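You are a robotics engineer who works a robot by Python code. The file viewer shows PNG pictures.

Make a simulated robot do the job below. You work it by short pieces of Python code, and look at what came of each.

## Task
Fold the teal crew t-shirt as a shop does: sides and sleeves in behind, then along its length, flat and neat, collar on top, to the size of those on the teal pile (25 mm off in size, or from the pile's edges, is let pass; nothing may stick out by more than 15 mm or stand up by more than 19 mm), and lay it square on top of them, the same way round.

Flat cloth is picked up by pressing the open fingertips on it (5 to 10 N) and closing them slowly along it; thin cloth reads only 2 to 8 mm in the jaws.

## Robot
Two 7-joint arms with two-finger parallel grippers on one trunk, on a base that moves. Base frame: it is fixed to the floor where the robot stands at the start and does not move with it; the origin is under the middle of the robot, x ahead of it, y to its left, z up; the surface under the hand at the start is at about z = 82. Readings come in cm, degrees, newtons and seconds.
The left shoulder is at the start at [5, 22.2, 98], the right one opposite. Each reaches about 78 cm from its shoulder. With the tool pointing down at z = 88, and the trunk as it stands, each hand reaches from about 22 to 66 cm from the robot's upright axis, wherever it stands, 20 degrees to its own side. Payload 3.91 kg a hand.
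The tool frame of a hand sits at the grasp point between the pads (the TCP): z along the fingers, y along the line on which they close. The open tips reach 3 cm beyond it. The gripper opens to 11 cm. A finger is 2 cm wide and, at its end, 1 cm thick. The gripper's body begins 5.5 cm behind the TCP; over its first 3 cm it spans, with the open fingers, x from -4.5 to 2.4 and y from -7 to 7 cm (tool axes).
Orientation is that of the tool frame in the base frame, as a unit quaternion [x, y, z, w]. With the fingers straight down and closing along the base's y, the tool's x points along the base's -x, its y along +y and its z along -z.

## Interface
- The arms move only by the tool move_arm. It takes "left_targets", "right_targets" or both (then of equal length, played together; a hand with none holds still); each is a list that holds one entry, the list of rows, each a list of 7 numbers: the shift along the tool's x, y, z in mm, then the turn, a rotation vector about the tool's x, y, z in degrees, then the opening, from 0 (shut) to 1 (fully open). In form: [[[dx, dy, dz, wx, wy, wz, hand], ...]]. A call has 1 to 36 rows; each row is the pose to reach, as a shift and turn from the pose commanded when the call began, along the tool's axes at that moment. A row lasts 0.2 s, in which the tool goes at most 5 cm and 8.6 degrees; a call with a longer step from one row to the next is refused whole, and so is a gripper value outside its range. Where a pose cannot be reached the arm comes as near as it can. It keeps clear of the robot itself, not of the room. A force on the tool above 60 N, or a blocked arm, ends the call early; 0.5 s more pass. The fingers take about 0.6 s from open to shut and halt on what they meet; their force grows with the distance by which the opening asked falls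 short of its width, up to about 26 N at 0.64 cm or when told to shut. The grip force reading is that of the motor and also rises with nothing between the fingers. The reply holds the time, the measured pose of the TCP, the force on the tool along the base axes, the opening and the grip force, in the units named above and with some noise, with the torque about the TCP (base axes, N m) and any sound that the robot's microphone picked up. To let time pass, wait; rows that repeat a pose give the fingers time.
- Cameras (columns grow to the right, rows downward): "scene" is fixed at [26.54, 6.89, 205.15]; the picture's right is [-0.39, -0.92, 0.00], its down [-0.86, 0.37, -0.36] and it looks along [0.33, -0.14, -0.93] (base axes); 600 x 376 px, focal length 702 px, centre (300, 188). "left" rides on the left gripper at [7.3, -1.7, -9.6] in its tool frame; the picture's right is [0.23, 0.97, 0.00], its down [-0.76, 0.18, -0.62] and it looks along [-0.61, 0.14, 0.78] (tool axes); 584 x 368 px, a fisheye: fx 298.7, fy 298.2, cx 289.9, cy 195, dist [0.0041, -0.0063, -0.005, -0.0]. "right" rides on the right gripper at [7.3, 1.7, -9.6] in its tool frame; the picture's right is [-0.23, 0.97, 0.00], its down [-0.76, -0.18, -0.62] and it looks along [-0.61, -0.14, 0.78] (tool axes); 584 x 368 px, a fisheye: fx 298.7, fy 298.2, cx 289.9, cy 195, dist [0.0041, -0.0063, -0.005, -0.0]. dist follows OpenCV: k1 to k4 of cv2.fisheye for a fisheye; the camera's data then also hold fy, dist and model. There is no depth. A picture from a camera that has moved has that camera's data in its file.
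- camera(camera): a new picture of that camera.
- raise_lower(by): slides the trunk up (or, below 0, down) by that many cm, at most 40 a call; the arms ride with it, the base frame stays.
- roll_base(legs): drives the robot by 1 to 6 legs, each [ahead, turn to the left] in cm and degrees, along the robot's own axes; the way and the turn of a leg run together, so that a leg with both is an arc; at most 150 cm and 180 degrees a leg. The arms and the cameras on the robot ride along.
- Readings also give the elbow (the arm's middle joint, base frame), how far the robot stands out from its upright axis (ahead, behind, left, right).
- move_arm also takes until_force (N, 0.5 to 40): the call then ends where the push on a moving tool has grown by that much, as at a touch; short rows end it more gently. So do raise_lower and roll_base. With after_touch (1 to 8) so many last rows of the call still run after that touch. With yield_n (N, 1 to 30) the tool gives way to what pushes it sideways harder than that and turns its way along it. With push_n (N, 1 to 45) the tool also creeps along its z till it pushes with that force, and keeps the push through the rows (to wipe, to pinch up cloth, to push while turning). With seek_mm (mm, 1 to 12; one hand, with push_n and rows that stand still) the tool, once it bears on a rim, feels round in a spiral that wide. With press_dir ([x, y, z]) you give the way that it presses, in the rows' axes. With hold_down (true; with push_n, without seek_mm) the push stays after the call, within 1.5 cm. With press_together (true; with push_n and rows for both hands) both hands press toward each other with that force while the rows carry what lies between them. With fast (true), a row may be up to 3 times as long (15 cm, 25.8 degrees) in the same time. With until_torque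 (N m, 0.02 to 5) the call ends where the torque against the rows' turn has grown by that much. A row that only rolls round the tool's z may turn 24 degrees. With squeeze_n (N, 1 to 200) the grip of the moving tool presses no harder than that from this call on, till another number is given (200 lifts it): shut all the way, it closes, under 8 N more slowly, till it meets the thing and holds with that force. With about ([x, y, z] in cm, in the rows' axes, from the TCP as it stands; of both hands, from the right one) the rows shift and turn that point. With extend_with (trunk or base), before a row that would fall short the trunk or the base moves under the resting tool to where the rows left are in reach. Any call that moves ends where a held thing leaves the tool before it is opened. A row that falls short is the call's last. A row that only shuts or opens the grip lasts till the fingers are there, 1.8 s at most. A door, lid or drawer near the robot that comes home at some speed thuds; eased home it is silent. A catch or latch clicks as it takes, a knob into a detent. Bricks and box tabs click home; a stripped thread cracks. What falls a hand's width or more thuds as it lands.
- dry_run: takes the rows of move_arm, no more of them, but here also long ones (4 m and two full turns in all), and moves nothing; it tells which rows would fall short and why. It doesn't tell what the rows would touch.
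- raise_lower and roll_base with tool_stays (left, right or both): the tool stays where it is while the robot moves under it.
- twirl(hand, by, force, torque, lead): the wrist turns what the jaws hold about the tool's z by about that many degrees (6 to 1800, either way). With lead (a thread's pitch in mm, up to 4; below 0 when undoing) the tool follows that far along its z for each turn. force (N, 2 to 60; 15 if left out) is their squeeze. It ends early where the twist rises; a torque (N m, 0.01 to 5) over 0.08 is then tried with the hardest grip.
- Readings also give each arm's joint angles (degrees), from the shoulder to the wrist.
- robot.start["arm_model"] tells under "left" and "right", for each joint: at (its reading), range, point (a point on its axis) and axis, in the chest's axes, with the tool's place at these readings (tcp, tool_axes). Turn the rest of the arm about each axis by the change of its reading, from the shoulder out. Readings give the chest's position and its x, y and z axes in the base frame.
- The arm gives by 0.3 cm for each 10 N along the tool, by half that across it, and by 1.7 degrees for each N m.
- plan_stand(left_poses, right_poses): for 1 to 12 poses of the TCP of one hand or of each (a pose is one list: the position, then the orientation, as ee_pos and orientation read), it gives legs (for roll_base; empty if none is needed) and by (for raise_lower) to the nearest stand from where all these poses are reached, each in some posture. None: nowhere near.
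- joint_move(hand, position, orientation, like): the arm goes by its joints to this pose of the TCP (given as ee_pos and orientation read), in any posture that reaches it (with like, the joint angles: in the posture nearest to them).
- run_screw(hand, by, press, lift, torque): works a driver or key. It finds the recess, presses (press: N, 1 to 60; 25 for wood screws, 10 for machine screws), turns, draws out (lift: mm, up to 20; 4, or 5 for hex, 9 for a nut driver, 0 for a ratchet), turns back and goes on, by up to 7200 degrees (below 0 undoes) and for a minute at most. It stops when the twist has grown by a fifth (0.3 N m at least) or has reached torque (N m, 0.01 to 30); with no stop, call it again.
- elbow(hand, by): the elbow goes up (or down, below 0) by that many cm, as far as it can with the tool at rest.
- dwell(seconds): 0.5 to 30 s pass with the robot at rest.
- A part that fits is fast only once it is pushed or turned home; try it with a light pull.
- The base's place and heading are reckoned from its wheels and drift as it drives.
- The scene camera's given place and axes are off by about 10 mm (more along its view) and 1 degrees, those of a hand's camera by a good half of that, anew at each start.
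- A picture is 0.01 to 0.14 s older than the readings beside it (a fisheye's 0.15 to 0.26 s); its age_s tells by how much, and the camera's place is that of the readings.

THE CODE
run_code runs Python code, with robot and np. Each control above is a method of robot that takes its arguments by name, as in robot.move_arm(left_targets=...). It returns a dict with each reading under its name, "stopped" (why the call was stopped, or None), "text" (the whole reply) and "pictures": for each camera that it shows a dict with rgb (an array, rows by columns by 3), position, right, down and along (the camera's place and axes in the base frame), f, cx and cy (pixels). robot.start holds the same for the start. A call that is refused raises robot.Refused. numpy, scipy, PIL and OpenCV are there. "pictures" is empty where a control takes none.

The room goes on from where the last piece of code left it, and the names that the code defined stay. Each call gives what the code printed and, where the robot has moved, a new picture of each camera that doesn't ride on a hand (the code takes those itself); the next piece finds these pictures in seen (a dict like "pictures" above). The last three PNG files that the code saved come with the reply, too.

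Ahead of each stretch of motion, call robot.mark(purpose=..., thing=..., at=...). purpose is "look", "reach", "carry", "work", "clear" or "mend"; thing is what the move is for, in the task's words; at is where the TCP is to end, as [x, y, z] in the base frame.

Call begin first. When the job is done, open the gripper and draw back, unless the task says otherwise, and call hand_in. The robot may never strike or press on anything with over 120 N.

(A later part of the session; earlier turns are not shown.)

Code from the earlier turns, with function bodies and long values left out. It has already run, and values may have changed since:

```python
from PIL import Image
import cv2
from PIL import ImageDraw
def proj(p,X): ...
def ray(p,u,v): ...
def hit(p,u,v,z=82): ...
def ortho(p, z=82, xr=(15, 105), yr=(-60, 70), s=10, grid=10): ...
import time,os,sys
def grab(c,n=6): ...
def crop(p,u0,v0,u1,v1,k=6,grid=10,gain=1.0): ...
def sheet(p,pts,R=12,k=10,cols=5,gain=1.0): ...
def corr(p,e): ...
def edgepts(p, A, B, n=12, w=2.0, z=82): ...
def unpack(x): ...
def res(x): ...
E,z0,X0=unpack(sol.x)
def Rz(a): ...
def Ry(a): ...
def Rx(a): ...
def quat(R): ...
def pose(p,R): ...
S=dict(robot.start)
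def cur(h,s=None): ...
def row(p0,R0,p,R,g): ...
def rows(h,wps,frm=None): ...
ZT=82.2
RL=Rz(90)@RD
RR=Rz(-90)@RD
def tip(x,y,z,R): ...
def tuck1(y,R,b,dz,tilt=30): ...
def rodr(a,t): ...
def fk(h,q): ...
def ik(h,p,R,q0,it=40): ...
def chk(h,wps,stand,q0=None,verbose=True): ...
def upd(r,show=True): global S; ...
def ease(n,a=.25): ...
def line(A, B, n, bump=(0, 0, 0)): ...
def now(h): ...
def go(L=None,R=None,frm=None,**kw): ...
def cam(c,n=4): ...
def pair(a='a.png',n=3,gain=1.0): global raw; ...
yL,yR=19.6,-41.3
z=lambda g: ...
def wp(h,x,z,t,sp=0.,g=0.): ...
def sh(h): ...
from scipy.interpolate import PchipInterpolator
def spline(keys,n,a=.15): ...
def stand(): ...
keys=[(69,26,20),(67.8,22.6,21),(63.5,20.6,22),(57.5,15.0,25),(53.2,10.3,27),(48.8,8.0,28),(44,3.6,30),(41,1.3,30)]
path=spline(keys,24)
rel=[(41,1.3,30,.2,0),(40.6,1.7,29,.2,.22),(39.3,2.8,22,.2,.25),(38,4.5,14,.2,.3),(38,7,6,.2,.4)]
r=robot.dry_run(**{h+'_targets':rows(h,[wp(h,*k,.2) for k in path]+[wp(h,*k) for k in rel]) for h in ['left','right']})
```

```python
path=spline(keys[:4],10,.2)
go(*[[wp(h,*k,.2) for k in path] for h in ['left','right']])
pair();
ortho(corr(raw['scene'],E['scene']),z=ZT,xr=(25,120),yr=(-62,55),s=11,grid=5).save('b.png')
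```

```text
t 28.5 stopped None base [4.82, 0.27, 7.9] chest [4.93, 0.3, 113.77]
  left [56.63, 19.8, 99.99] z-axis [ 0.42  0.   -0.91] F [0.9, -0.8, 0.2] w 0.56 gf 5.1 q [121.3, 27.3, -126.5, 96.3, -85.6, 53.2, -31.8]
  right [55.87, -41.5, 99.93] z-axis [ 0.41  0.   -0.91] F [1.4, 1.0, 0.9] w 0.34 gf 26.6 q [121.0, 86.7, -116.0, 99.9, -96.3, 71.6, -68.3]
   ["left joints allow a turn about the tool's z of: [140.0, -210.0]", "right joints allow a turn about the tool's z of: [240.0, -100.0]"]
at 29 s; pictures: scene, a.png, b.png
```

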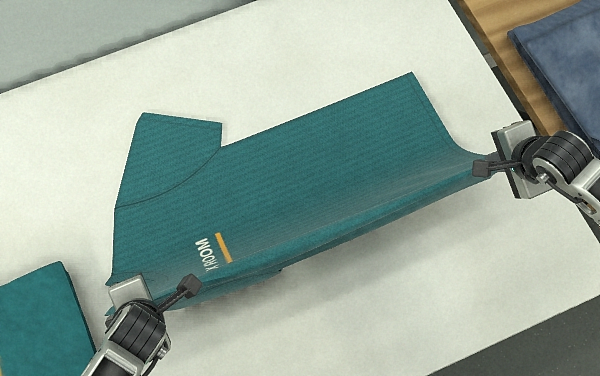

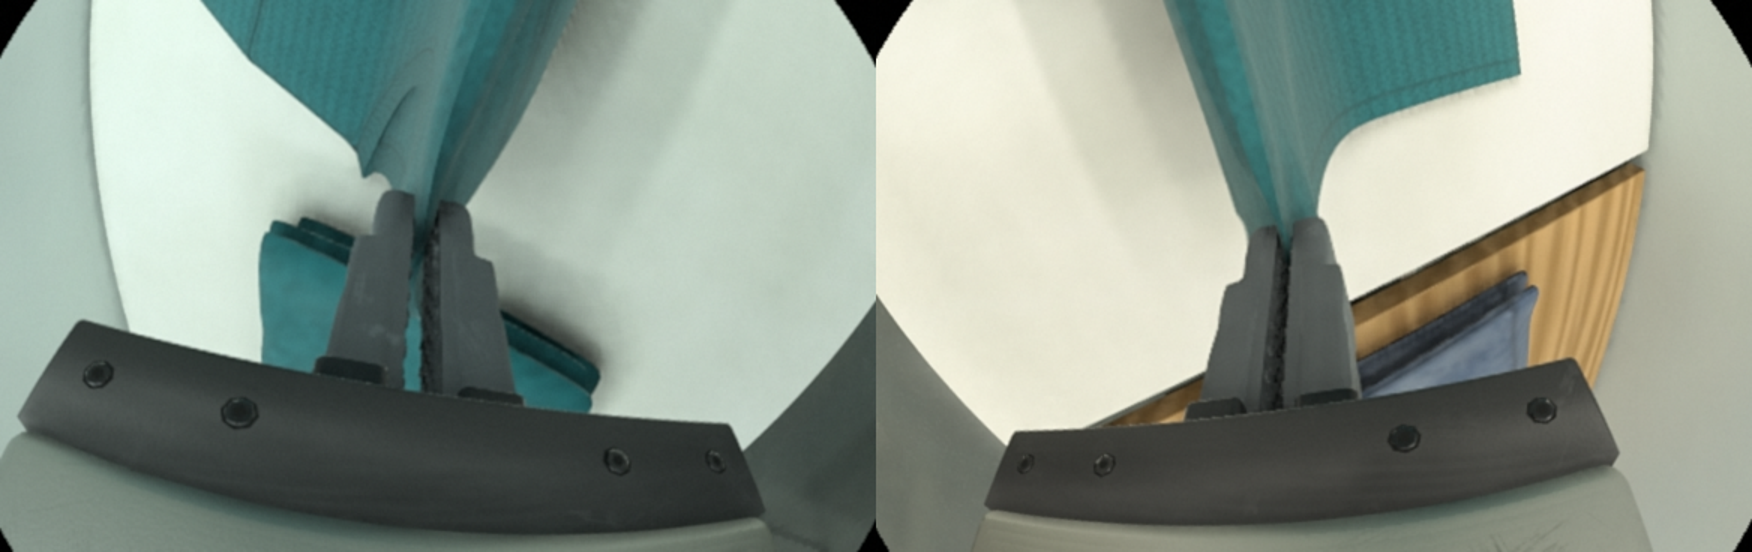

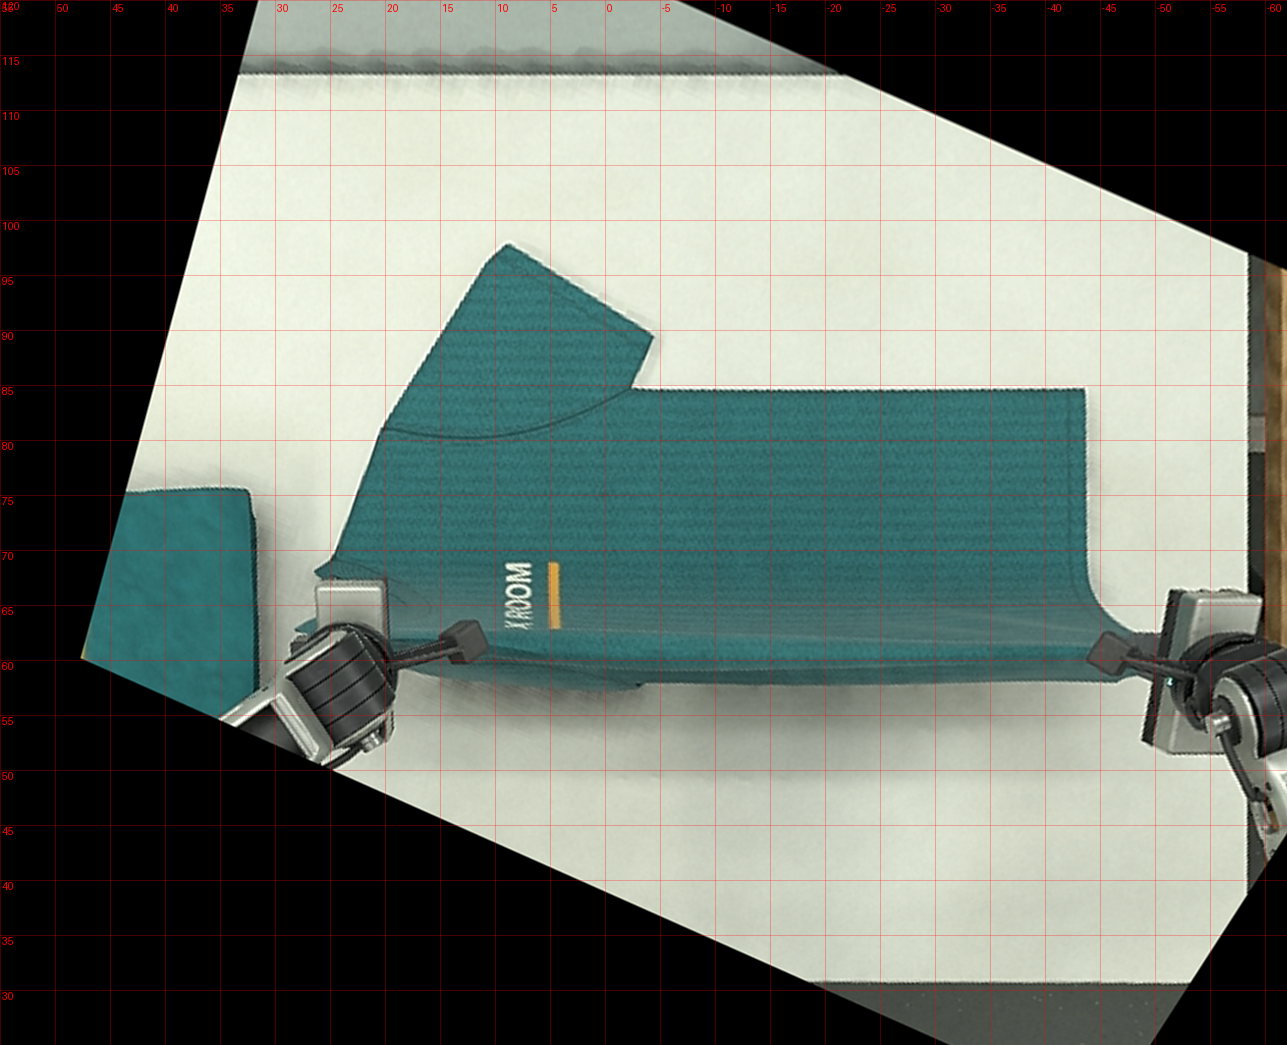

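```python
path=spline(keys[3:],14,.2)
go(*[[wp(h,*k,.2) for k in path] for h in ['left','right']])
pair();
ortho(corr(raw['scene'],E['scene']),z=ZT,xr=(25,120),yr=(-62,55),s=11,grid=5).save('b.png')
```

```text
t 32.5 stopped None base [4.82, 0.27, 7.9] chest [4.92, 0.3, 113.79]
  left [39.83, 19.8, 86.19] z-axis [ 0.49 -0.01 -0.87] F [0.9, -1.0, 0.7] w 0.56 gf 5.0 q [98.0, 43.8, -126.4, 134.6, -141.3, 65.3, 9.4]
  right [39.11, -41.51, 86.1] z-axis [ 0.5  -0.   -0.87] F [0.5, 0.3, 1.7] w 0.34 gf 25.8 q [112.5, 126.8, -127.7, 129.4, -122.6, 55.4, -70.1]
   ["left joints allow a turn about the tool's z of: [200.0, -220.0]", "right joints allow a turn about the tool's z of: [260.0, -170.0]"]
at 33 s; pictures: scene, a.png, b.png
```

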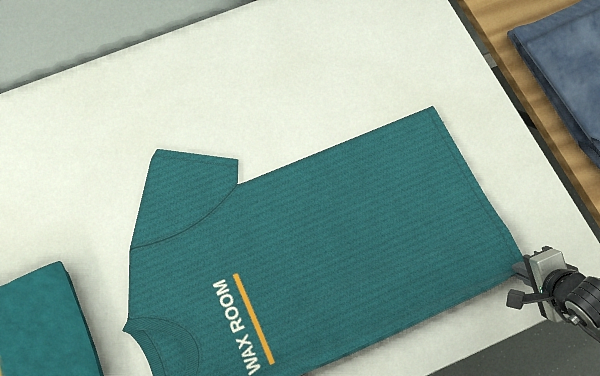

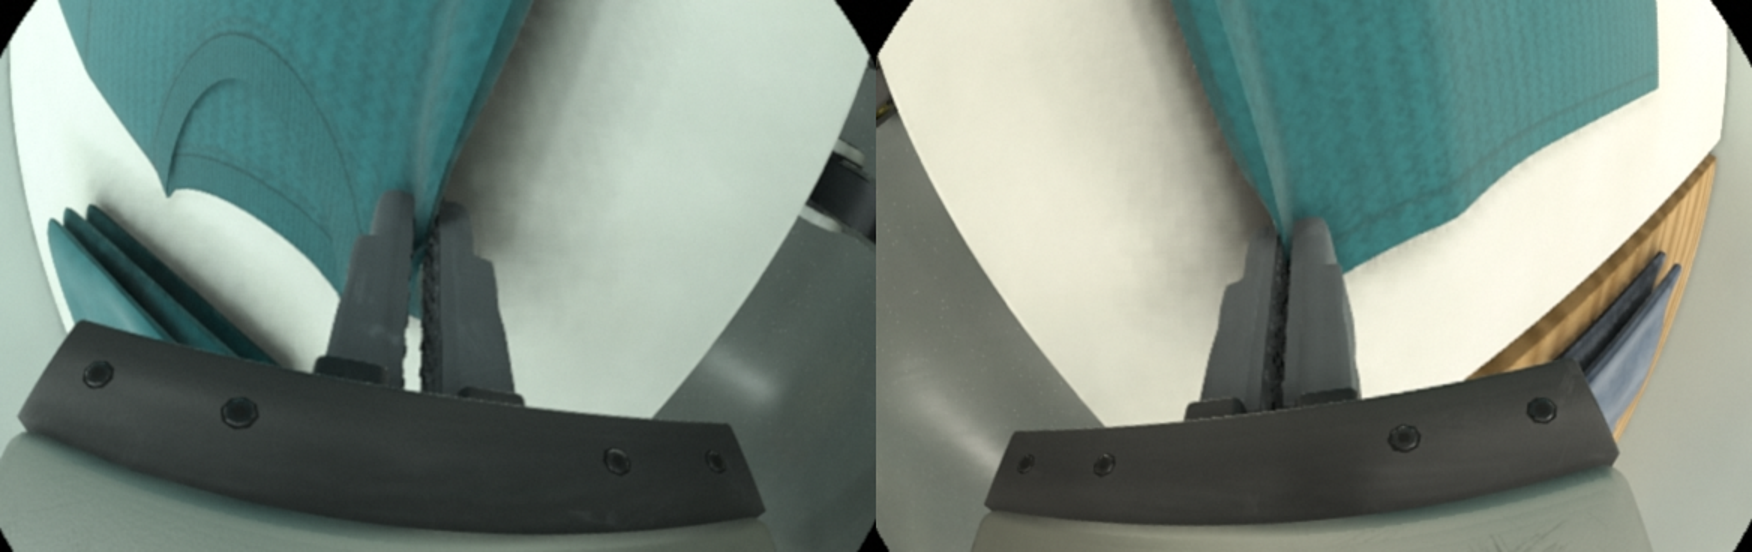

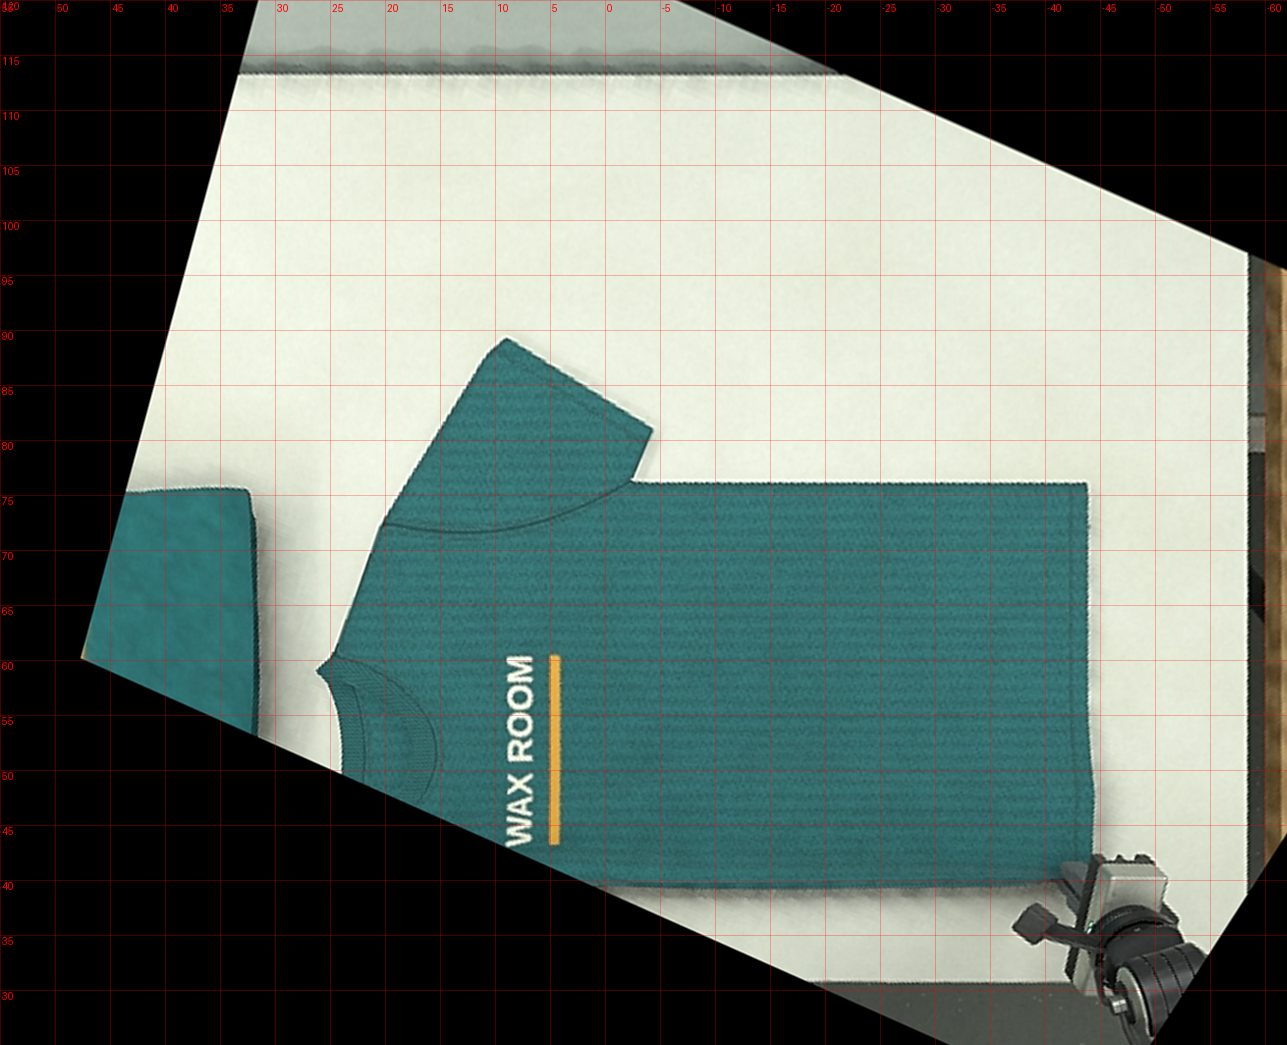

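```python
robot.mark(purpose='clear',thing='teal t-shirt, near fold',at=[43,19.8,94])
rel=[(41,1.3,30,.2,.1),(40.8,1.5,30,.2,.2),(40.4,1.9,29,.2,.24),(39.8,2.4,26,.2,.25),(39.0,3.1,22,.2,.27),(38.3,4.2,17,.2,.3),(38,5.8,11,.2,.35),(38.7,7.5,6,.2,.42),(40.5,8.7,2,.2,.48),(42.3,9,0,.2,.5),(43,9,0,.2,.5)]
go(*[[wp(h,*k) for k in rel] for h in ['left','right']])
pair();
ortho(corr(raw['scene'],E['scene']),z=ZT,xr=(25,100),yr=(-62,55),s=11,grid=5).save('b.png')
```

```text
t 35.3 stopped None base [4.82, 0.27, 7.9] chest [4.9, 0.3, 113.76]
  left [43.34, 19.83, 94.22] z-axis [ 0.  0. -1.] F [-2.5, 0.7, -1.0] w 5.55 gf 0.0 q [110.3, 37.4, -115.8, 110.7, -79.3, 72.4, -29.9]
  right [42.57, -41.51, 94.22] z-axis [ 0.  0. -1.] F [-0.5, 1.8, 2.2] w 5.55 gf 0.2 q [110.1, 97.9, -109.1, 112.1, -92.1, 91.6, -67.5]
   ["left joints allow a turn about the tool's z of: [140.0, -210.0]", "right joints allow a turn about the tool's z of: [240.0, -100.0]"]
at 35 s; pictures: scene, a.png, b.png
```

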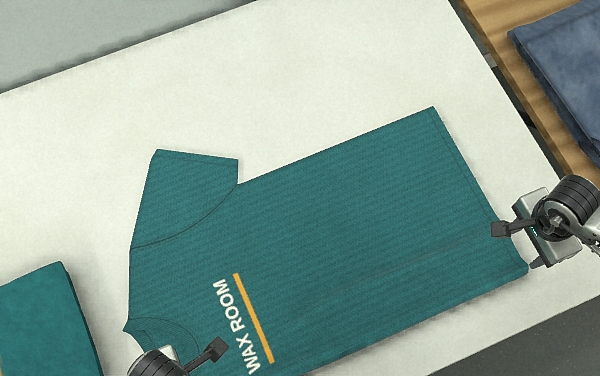

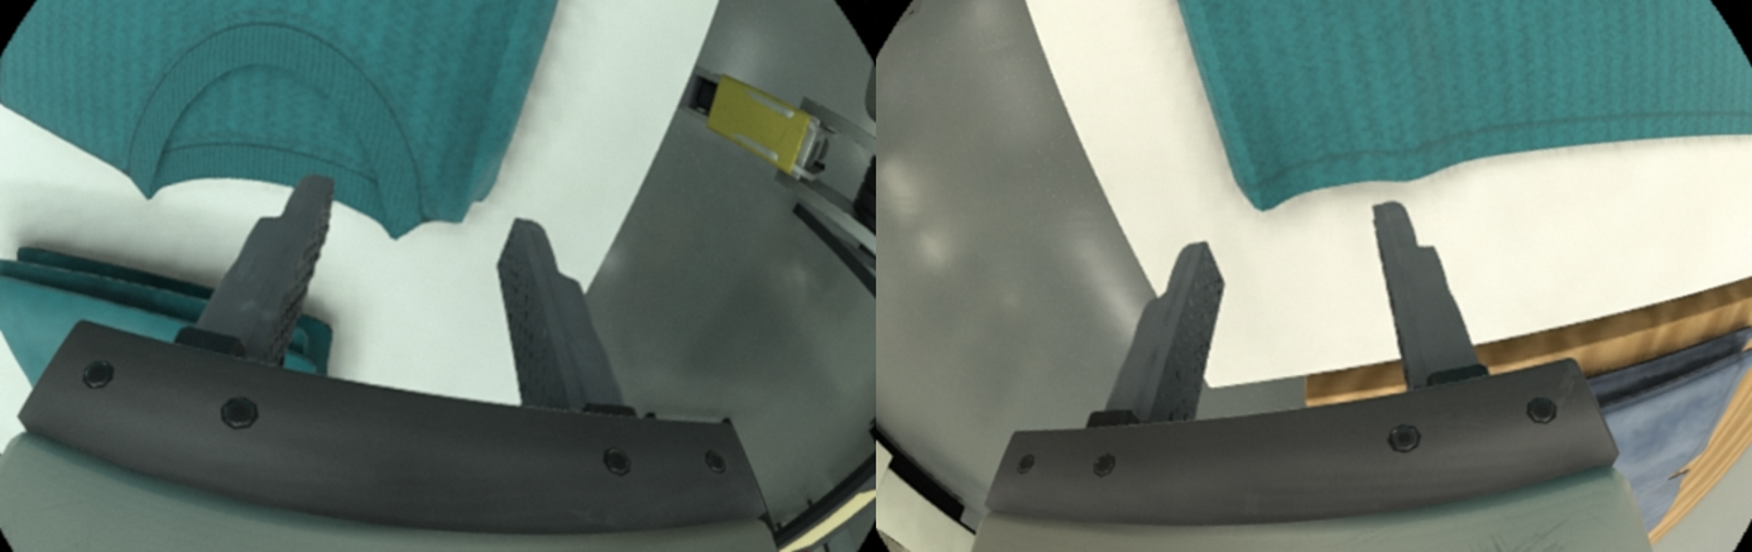

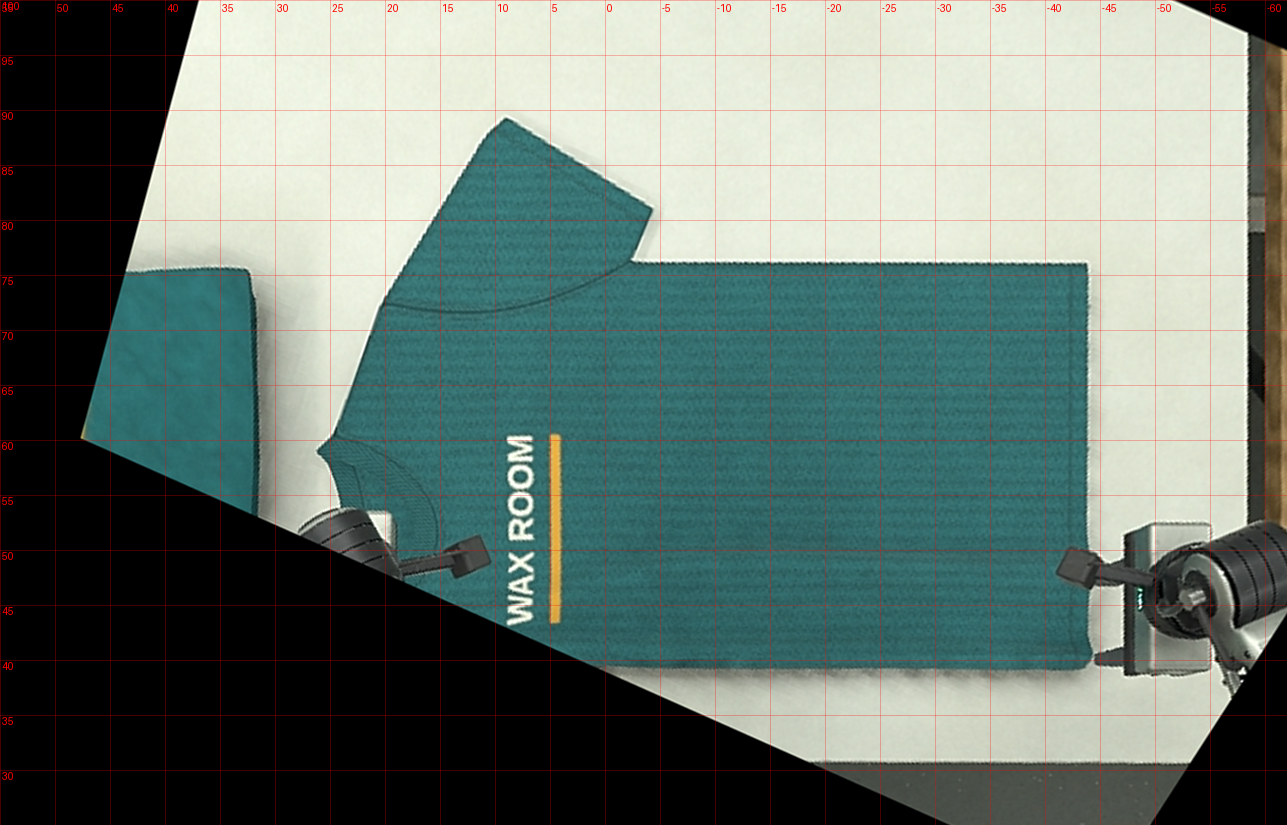

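```python
raw2=raw
pr=corr(raw2['right'],E['right']);pl=corr(raw2['left'],E['left'])
def orthoY(p,y0,xr,zr,s=30,gain=1.3):
    W=int((xr[1]-xr[0])*s);H=int((zr[1]-zr[0])*s)
    xs=xr[0]+(np.arange(W)+.5)/s;zs=zr[1]-(np.arange(H)+.5)/s
    X=np.stack([xs[None]+0*zs[:,None],np.full((H,W),y0),zs[:,None]+0*xs[None]],-1)
    uv=proj(p,X).astype(np.float32)
    im=Image.fromarray(np.clip(cv2.remap(p['rgb'],uv[...,0],uv[...,1],cv2.INTER_CUBIC)*gain,0,255).astype(np.uint8));d=ImageDraw.Draw(im,'RGBA')
    for x in range(int(xr[0]),int(xr[1]),2): d.line([((x-xr[0])*s,0),((x-xr[0])*s,H)],fill=(255,0,0,50));d.text(((x-xr[0])*s+2,2),str(x),fill=(255,0,0,255))
    for z in range(int(zr[0]),int(zr[1])+1): d.line([(0,(zr[1]-z)*s),(W,(zr[1]-z)*s)],fill=(255,0,0,50));d.text((2,(zr[1]-z)*s),str(z),fill=(255,0,0,255))
    return im
orthoY(pr,-43.6,(34,76),(78,90)).save('a.png')
crop(raw2['left'],200,0,400,180,k=6,gain=1.5).save('b.png')
crop(raw2['right'],180,0,440,180,k=5,gain=1.5).save('c.png')
```

```text
at 35 s; pictures: a.png, b.png, c.png
```

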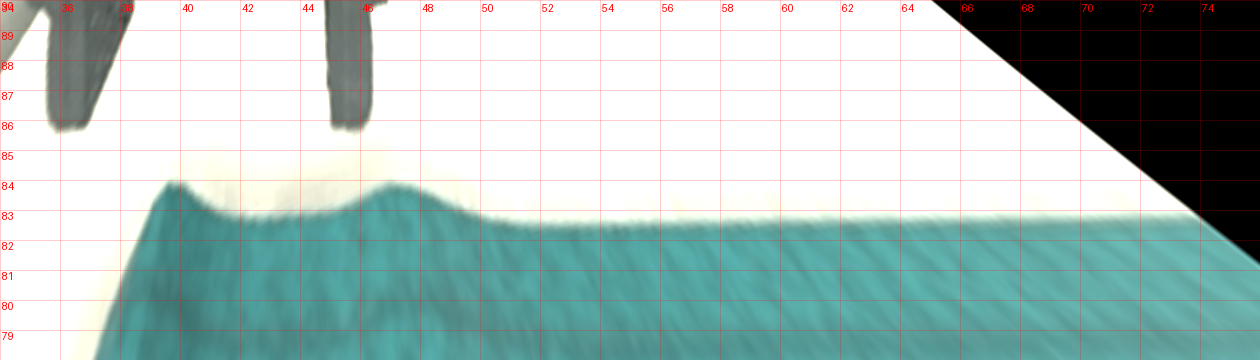

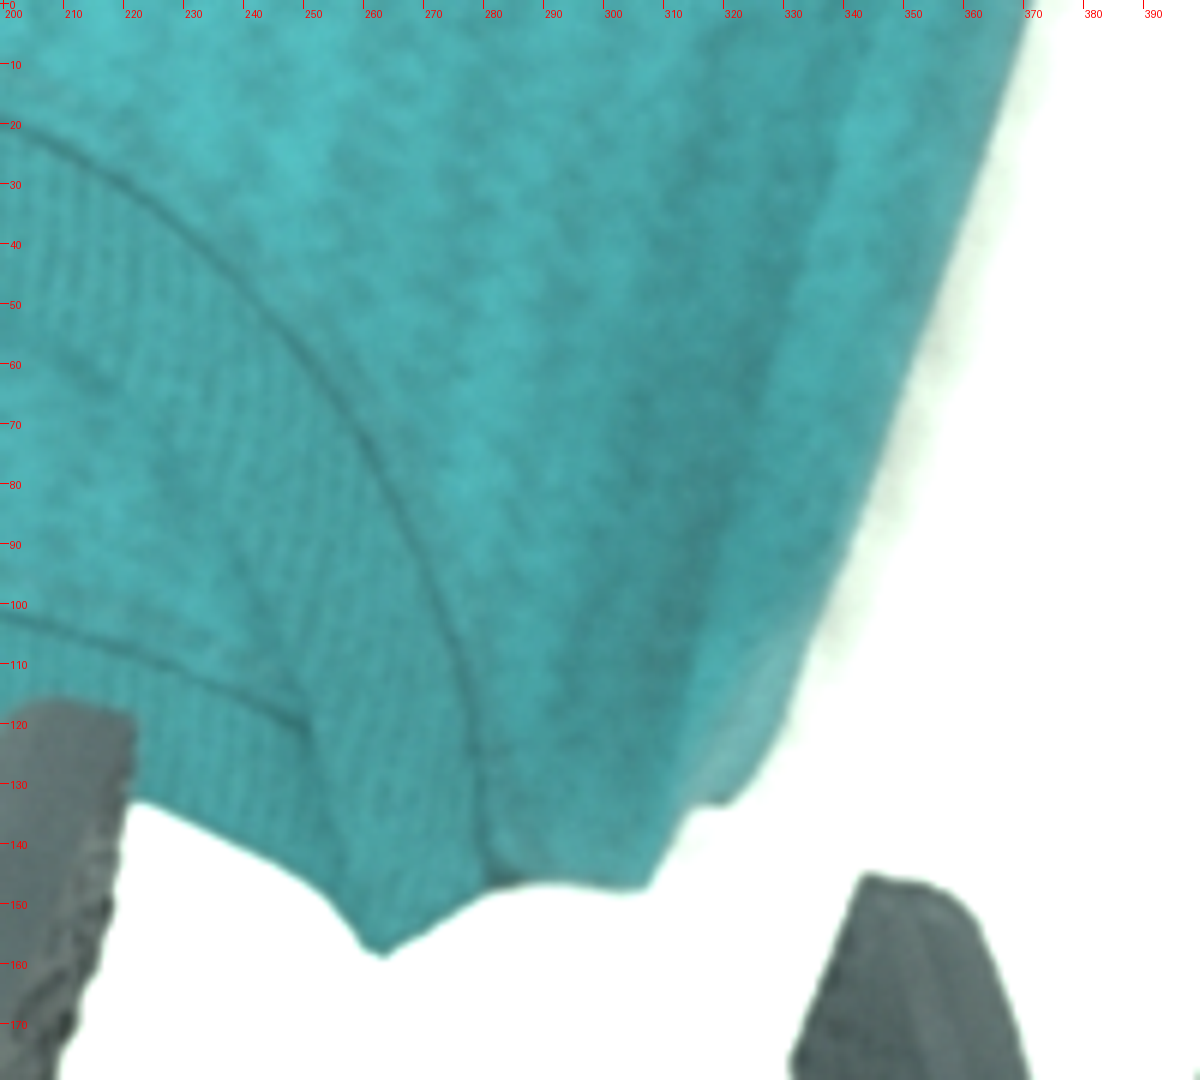

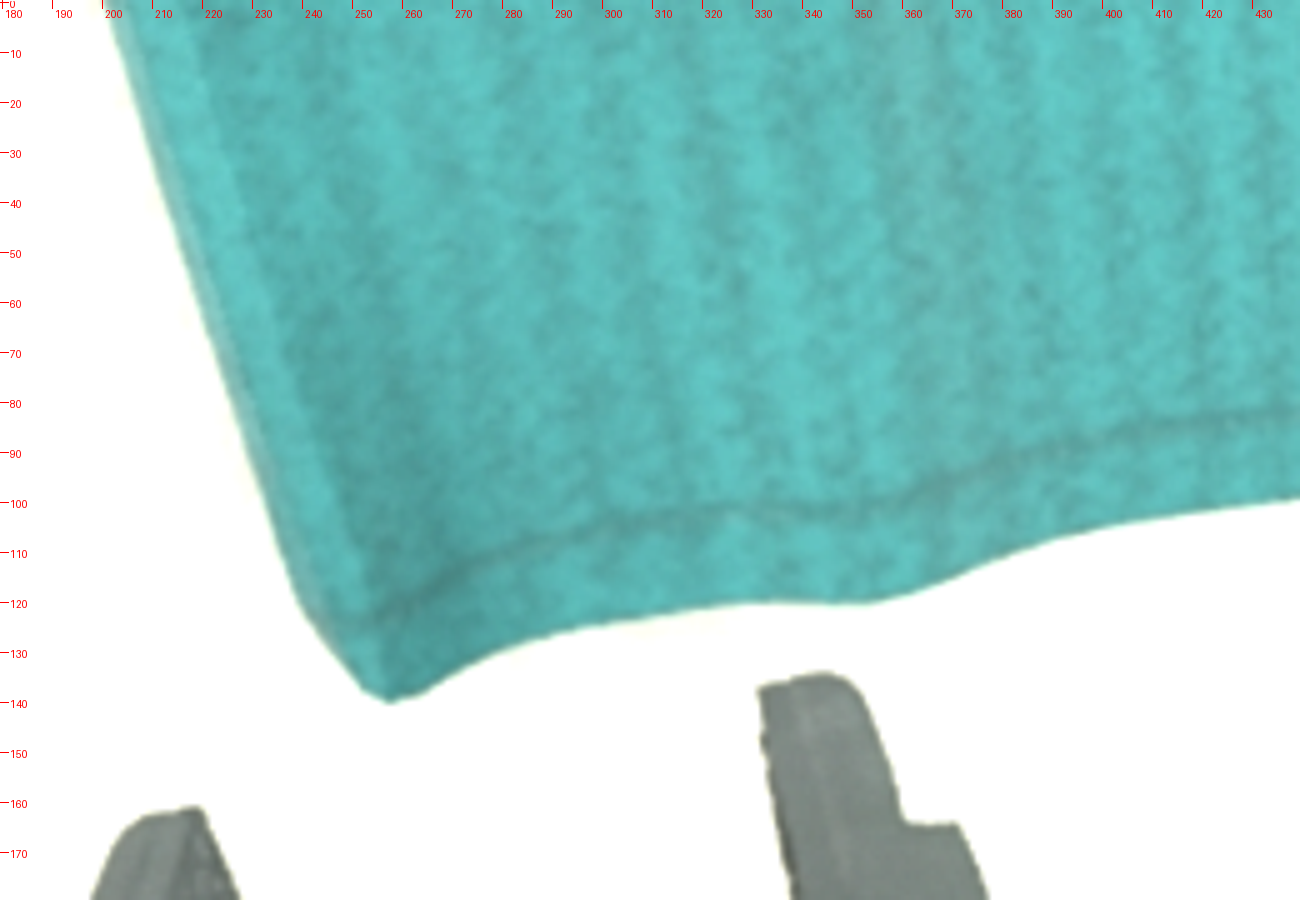

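```python
from scipy.ndimage import gaussian_filter
def shade(p,z=ZT,xr=(30,95),yr=(-50,35),s=14,sig=4,ch=0,k=8):
    a=np.asarray(ortho(p,z=z,xr=xr,yr=yr,s=s,grid=0)).astype(float)
    m=((a[...,1]-a[...,0])>25)
    g=a[...,ch] if ch>=0 else a.mean(-1)
    gs=gaussian_filter(g*m,sig)/np.maximum(gaussian_filter(m*1.,sig),1e-3)
    o=np.where(m,128+k*(gs-np.median(gs[m])),255)
    im=Image.fromarray(np.clip(o,0,255).astype(np.uint8)).convert('RGB');d=ImageDraw.Draw(im)
    for x in range(int(xr[0]),int(xr[1]),5): d.text((2,(xr[1]-x)*s-5),'- %d'%x,fill=(255,0,0))
    for y in range(int(yr[0]),int(yr[1]),5): d.text(((yr[1]-y)*s,2),'|%d'%y,fill=(255,0,0))
    return im
ps=cam('scene',12)
shade(ps,ch=0).save('a.png');shade(ps,ch=1).save('b.png')
```

```text
at 35 s; pictures: a.png, b.png
```

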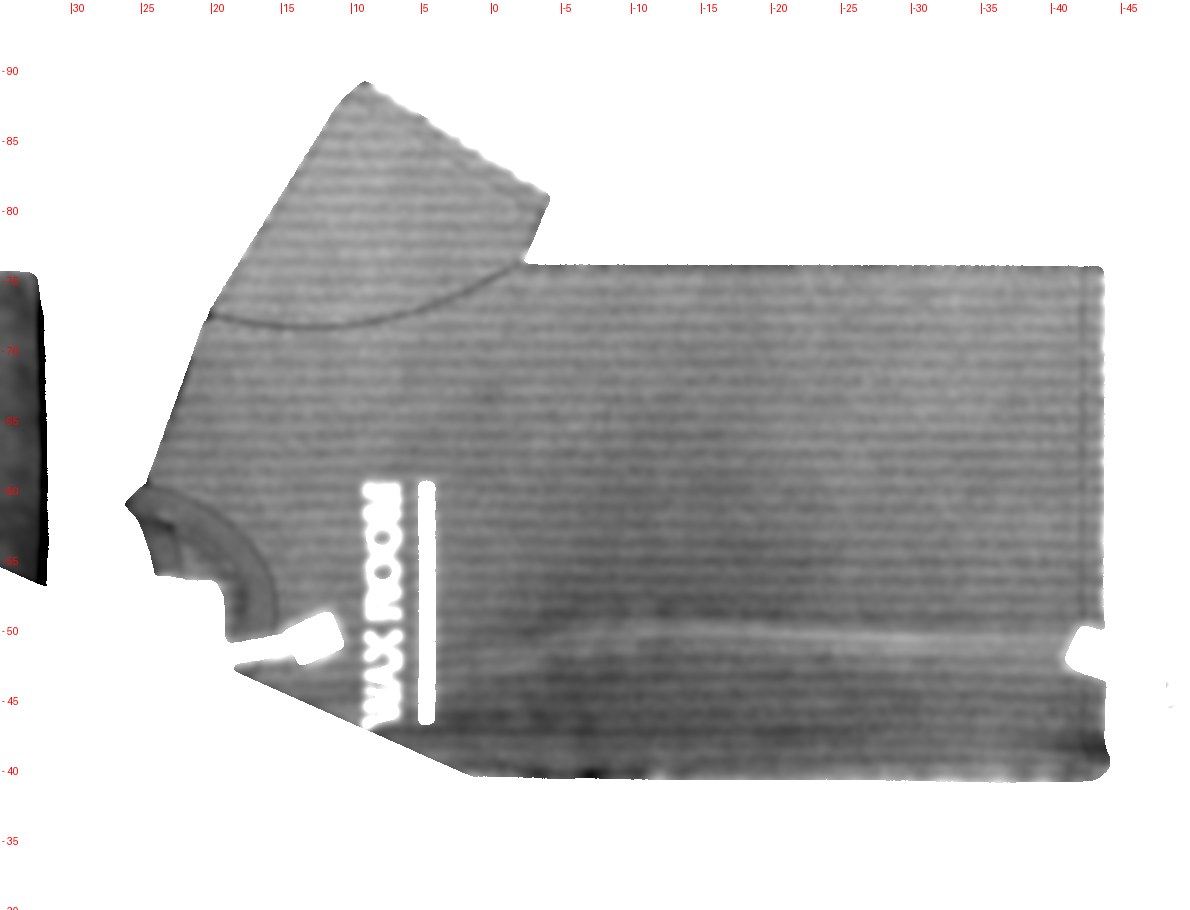

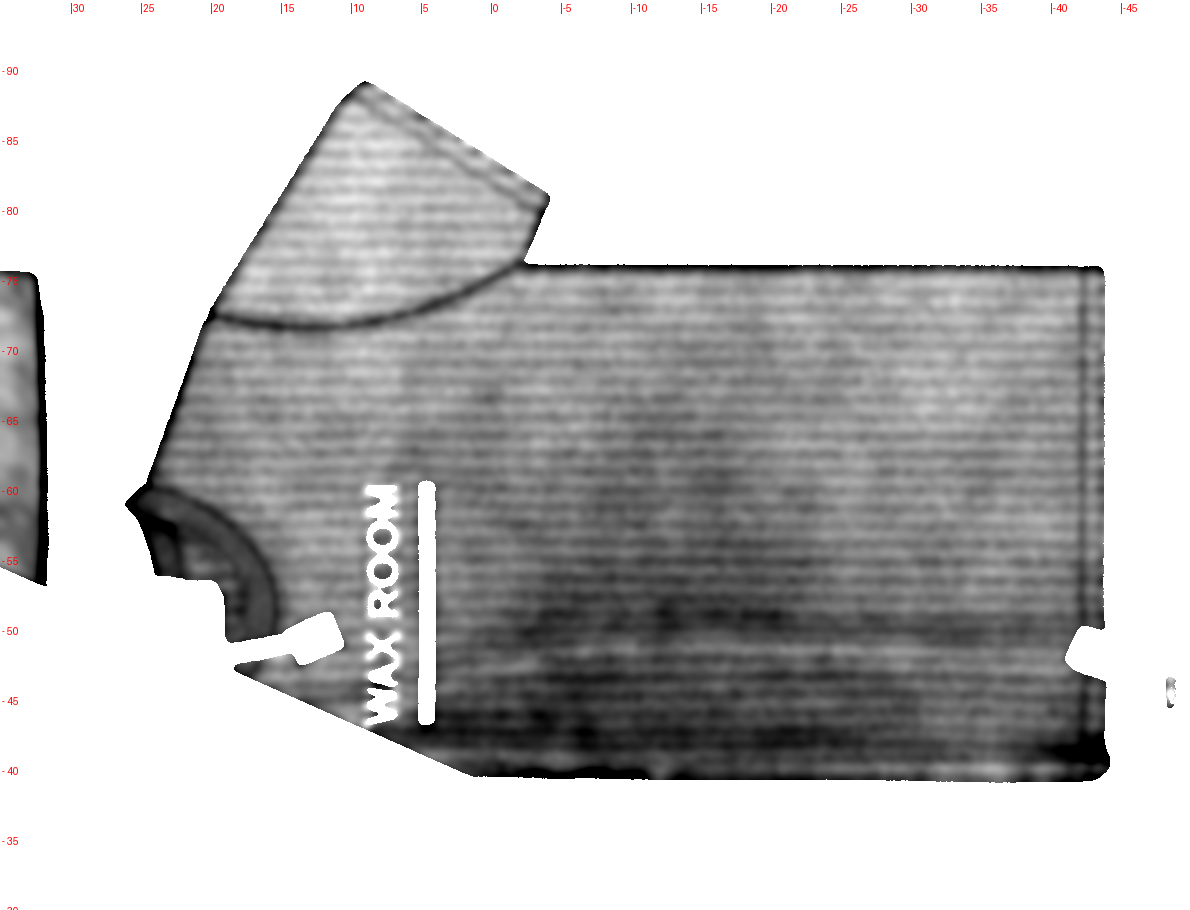

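```python
src=r'''
import numpy as np, scipy.sparse as sp, pickle
from scipy.spatial import cKDTree, Delaunay
from scipy.interpolate import PchipInterpolator
import cv2
half=[(0,-44),(24.75,-44),(24.75,-2.45),(29.5,-4.5),(37.9,8.9),(36,10.8),(21,20.1),(9.1,24.6),(7.7,26.1),(6.5,24.9),(3.5,24.1),(0,23.9)]
POLY=np.array(half+[(-a,b) for a,b in half[-2:0:-1]],np.float32)
def mesh(h=1.2375):
    xs=np.arange(-32,33)*h;ys=-44+np.arange(0,58)*h
    G=np.array([(x,y) for x in xs for y in ys])
    d=np.array([cv2.pointPolygonTest(POLY,(float(x),float(y)),True) for x,y in G])
    I=[(i,j) for i in range(len(xs)) for j in range(len(ys))]
    keep=d>-0.45*h;idx=-np.ones((len(xs),len(ys)),int);k=0
    for (i,j),kk in zip(I,keep):
        if kk: idx[i,j]=k;k+=1
    T=[]
    for i in range(len(xs)-1):
        for j in range(len(ys)-1):
            a,b,c,e=idx[i,j],idx[i+1,j],idx[i+1,j+1],idx[i,j+1];q=[a,b,c,e];n=sum(v>=0 for v in q)
            if n==4: T+= [(a,b,c),(a,c,e)] if (i+j)%2 else [(a,b,e),(b,c,e)]
            elif n==3: T.append(tuple(v for v in q if v>=0))
    T=np.array(T);U=G[keep];used=np.unique(T);m=-np.ones(len(U),int);m[used]=np.arange(len(used))
    return U[used],m[T],h
class Cloth:
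    def __init__(s,c=1.3,mu=.62,muc=.6,Lc=2500,shear=.4,th=.3):
        s.U,s.T,h=mesh();s.h=h;U,T=s.U,s.T;s.N=N=len(U);s.m=h*h;s.mu=mu;s.muc=muc;s.th=th
        ed={}
        for t in T:
            for k in range(3):
                a,b,o=t[k],t[(k+1)%3],t[(k+2)%3];ed.setdefault((min(a,b),max(a,b)),[]).append(o)
        Eg=np.array(list(ed));s.L=np.linalg.norm(U[Eg[:,0]]-U[Eg[:,1]],axis=1)
        s.k=981*Lc*np.where(s.L>1.1*h,shear,1.)
        n=len(Eg);s.D=sp.csr_matrix((np.r_[np.ones(n),-np.ones(n)],(np.r_[np.arange(n),np.arange(n)],np.r_[Eg[:,0],Eg[:,1]])),shape=(n,N));s.Dt=s.D.T.tocsr()
        cr=lambda a,b:abs(a[0]*b[1]-a[1]*b[0]);cot=lambda a,b:a@b/cr(a,b);r=[];cc=[];v=[];k=0
        for (a,b),o in ed.items():
            if len(o)<2: continue
            e0=U[b]-U[a];e1=U[o[0]]-U[a];e2=U[o[1]]-U[a];e3=U[o[0]]-U[b];e4=U[o[1]]-U[b]
            c1,c2,c3,c4=cot(e0,e1),cot(e0,e2),cot(-e0,e3),cot(-e0,e4);A=(cr(e0,e1)+cr(e0,e2))/2
            v+=list(np.array([c3+c4,c1+c2,-c1-c3,-c2-c4])/np.sqrt(A));cc+=[a,b,o[0],o[1]];r+=[k]*4;k+=1
        Q=sp.csr_matrix((v,(r,cc)),shape=(k,N));s.K=(Q.T@Q*981*c**3).tocsr()
        s.x=np.c_[U[:,0]+71.65,U[:,1],np.zeros(N)];s.v=np.zeros((N,3));s.fs=np.zeros((2*N,3));s.Uc=U[T].mean(1);s.dt=4e-4;s.floor=None
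    def broad(s):
        x=s.x;M=cKDTree(x).sparse_distance_matrix(cKDTree(x[s.T].mean(1)),1.35,output_type='ndarray')
        i,j=M['i'],M['j'];k=((s.U[i]-s.Uc[j])**2).sum(1)>2.3**2;s.ci,s.cj=i[k],j[k]
    def narrow(s):
        x=s.x;i,j=s.ci,s.cj;s.C=None
        if len(i)==0: return
        T=s.T;A=x[T[:,0]];e1=x[T[:,1]]-A;e2=x[T[:,2]]-A;nt=np.cross(e1,e2);n2=(nt*nt).sum(1)[:,None]+1e-9
        g1=np.cross(e2,nt)/n2;g2=np.cross(nt,e1)/n2
        p=x[i]-A[j];b1=np.einsum('ij,ij->i',p,g1[j]);b2=np.einsum('ij,ij->i',p,g2[j]);b0=1-b1-b2
        k=(b0>-.3)&(b1>-.3)&(b2>-.3);i,j,p=i[k],j[k],p[k]
        b=np.clip(np.c_[b0[k],b1[k],b2[k]],0,None);b/=b.sum(1)[:,None]
        r=p-b[:,1:2]*e1[j]-b[:,2:3]*e2[j];d=np.sqrt((r*r).sum(1))+1e-9
        k=d<s.th+.2;i,j,b,r,d=i[k],j[k],b[k],r[k],d[k]
        if len(i)==0: return
        nn=np.stack([np.bincount(T.ravel(),np.repeat(nt[:,a],3),s.N) for a in range(3)],1)
        key=2*i+((nn[i]*r).sum(1)>0);o=np.lexsort((d,key));o=o[np.r_[True,np.diff(key[o])>0]]
        i,j,b,r,d,key=i[o],j[o],b[o],r[o],d[o],key[o];n=len(i)
        s.C=sp.csr_matrix((np.c_[np.ones(n),-b].ravel(),np.c_[i,T[j]].ravel(),np.arange(n+1)*4),shape=(n,s.N));s.Ct=s.C.T.tocsr()
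        s.n=r/d[:,None];s.key=key;s.f=s.fs[key];s.fs[:]=0
    def run(s,dur,fix=None,fn=None,damp=2.):
        dt=s.dt;m=s.m;x=s.x;v=s.v;kn=m*700**2;kt=kn*.5;s.C=None;dot=lambda a,b:np.einsum('ij,ij->i',a,b)
        for it in range(int(dur/dt)):
            if it%12==0:
                if s.C is not None: s.fs[s.key]=s.f
                if it%48==0: s.broad()
                s.narrow()
            y=x+v*(dt*.25);e=s.D@y;l=np.sqrt(dot(e,e))
            F=-(s.Dt@(e*(s.k*(1-s.L/l))[:,None]))-s.K@(x+v*.004);F[:,2]-=981*m
            if s.C is not None:
                r=s.C@x;u=s.C@v;un=dot(u,s.n);pen=s.th-dot(r,s.n);fn_=np.maximum(0,kn*(pen-un*5e-4))*(pen>0)
                ut=u-un[:,None]*s.n;f=s.f-kt*dt*ut;f-=dot(f,s.n)[:,None]*s.n;a=np.sqrt(dot(f,f))+1e-9
                f*=np.minimum(1,s.muc*fn_/a)[:,None];s.f=f
                F+=s.Ct@(f+fn_[:,None]*s.n)
            v+=F*(dt/m);v*=1-damp*dt
            z0=0 if s.floor is None else s.floor(x)
            dv=np.maximum(0,np.minimum((z0-x[:,2])/dt,5)-v[:,2]);v[:,2]+=dv
            a=np.sqrt(v[:,0]**2+v[:,1]**2)+1e-12;v[:,:2]*=np.maximum(0,1-s.mu*dv/a)[:,None]
            if fix is not None: v[fix]=(fn((it+1)*dt/dur)-x[fix])/dt
            x+=v*dt
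        if s.C is not None: s.fs[s.key]=s.f
    def pinch(s,pts,ax,w=5.4,dur=.7):
        x=s.x;s.g=[];o=1-ax;fx=[];tg=[];s.hand=[]
        for k,p in enumerate(pts):
            for sg in (-1,1):
                da=sg*(x[:,ax]-p[ax])-w/2
                I=np.where((np.abs(x[:,o]-p[o])<1.25)&(da>-s.h/2)&(da<=s.h/2))[0]
                I=I[np.argsort(x[I,2])];t=x[I].copy();t[:,ax]=p[ax]+sg*(.2+x[I,2]*0);fx+=list(I);tg+=list(t);s.hand+=[k]*len(I)
        s.fix=np.array(fx);tg=np.array(tg);x0=x[s.fix].copy();s.hand=np.array(s.hand)
        d=np.abs(x[:,ax]-np.mean([p[ax] for p in pts]));x[:,2]+=.25*np.clip(1-(d/(w/2-.6))**2,0,None)
        s.run(dur,s.fix,lambda t:x0+(tg-x0)*t)
        s.P=np.array([[p[0],p[1],0.] for p in pts]);s.off=x[s.fix]-s.P[s.hand]
    def move(s,keys,dur,axis=1,a=.2,t0=None):
        # keys: (dx,dy,z,tilt) from the pinch place
        from scipy.spatial.transform import Rotation as R
        K=np.array(keys,float);d=np.r_[0,np.cumsum(np.linalg.norm(np.diff(K[:,:3],axis=0),axis=1)+1e-6)];f=PchipInterpolator(d/d[-1],K)
        n=int(dur/s.dt)+2;t=(np.arange(n)+.5)/n;u=np.cumsum(np.minimum(1,np.minimum(t,1-t)/a));Q=f(u/u[-1]);rv=np.zeros((n,3));rv[:,axis]=np.radians(Q[:,3]);M=R.from_rotvec(rv).as_matrix();P=s.P[s.hand]
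        def fn(t):
            i=min(int(t*(n-2)),n-1);return P+Q[i,:3]+s.off@M[i].T
        s.run(dur,s.fix,fn)
    def hold(s,dur,damp=4):
        x0=s.x[s.fix].copy();s.run(dur,s.fix,lambda t:x0,damp)
def save(c,f): pickle.dump(c,open(f,'wb'))
def load(f): return pickle.load(open(f,'rb'))
'''
open('mycloth.py','w').write(src)
import subprocess
def bg(name,code):
    open(name+'.py','w').write('from mycloth import *\nimport time\nT0=time.time()\n'+code+'\nprint("done",time.time()-T0)\n')
    return subprocess.Popen([sys.executable,name+'.py'],stdout=open(name+'.log','w'),stderr=subprocess.STDOUT,env=dict(os.environ,OMP_NUM_THREADS='1',OPENBLAS_NUM_THREADS='1'))
t1='''
c=Cloth(c=%s);print(c.N,flush=True)
c.pinch([(59.1,19.4),(59.1,-41.5)],0);save(c,'%s_0.pk')
c.move([(0,0,0,0),(1.3,0,4,-3),(9.8,0,26,-20)],2.2);c.hold(.6);save(c,'%s_1.pk')
keys=[(69,26,20),(67.8,22.6,21),(63.5,20.6,22),(57.5,15.0,25),(53.2,10.3,27),(48.8,8.0,28),(44,3.6,30),(41,1.3,30)]
K=[(x-59.2,0,z,-t) for x,z,t in keys]
c.move(K[:4],2.);c.hold(.4);save(c,'%s_2.pk');c.move(K[3:],2.8);save(c,'%s_3.pk');c.run(.6);save(c,'%s_4.pk')
'''
pa=bg('j1',t1%((1.3,)+('A',)*5));pb=bg('j2',t1%((1.8,)+('B',)*5))
t=time.time()
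while time.time()-t<100 and (pa.poll() is None or pb.poll() is None): time.sleep(1)
print(open('j1.log').read(),open('j2.log').read())
```

```text
2490
done 14.567418098449707
 2490
done 13.522349834442139
at 35 s; pictures: none, as the robot has not moved
```

```python
import importlib,mycloth
sys.path.insert(0,'.')
def section(c,ys,xr,zr,s=22,axis=0):
    W=int((xr[1]-xr[0])*s);H=int((zr[1]-zr[0])*s);im=Image.new('RGB',(W,H),'white');d=ImageDraw.Draw(im)
    for x in range(int(xr[0]),int(xr[1]),5): d.line([((x-xr[0])*s,0),((x-xr[0])*s,H)],fill=(225,225,225));d.text(((x-xr[0])*s+2,0),str(x),fill='gray')
    for z in range(0,int(zr[1]),(1 if zr[1]<8 else 5)): d.line([(0,(zr[1]-z)*s),(W,(zr[1]-z)*s)],fill=(225,225,225))
    o=1-axis
    for y,col in zip(ys,['red','blue','green','orange']):
        y0=c.U[np.argmin(np.abs(c.U[:,o]-y)),o];I=np.where(np.abs(c.U[:,o]-y0)<.01)[0];I=I[np.argsort(c.U[I,axis])]
        d.line([((c.x[i,axis]-xr[0])*s,(zr[1]-c.x[i,2])*s) for i in I],fill=col,width=2)
    return im
def vstack(ims):
    o=Image.new('RGB',(max(i.width for i in ims),sum(i.height+3 for i in ims)));y=0
    for i in ims: o.paste(i,(0,y));y+=i.height+3
    return o
def hstack(ims):
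    o=Image.new('RGB',(sum(i.width+3 for i in ims),max(i.height for i in ims)));x=0
    for i in ims: o.paste(i,(x,0));x+=i.width+3
    return o
for n,f in [('A','a.png'),('B','b.png')]:
    vstack([section(mycloth.load(f'{n}_{k}.pk'),[-44,-20,9],(35,100),(-1,zt),s=18) for k,zt in [(0,4),(1,29),(2,18),(3,5),(4,4)]]).save(f)
```

```text
at 35 s; pictures: a.png, b.png
```

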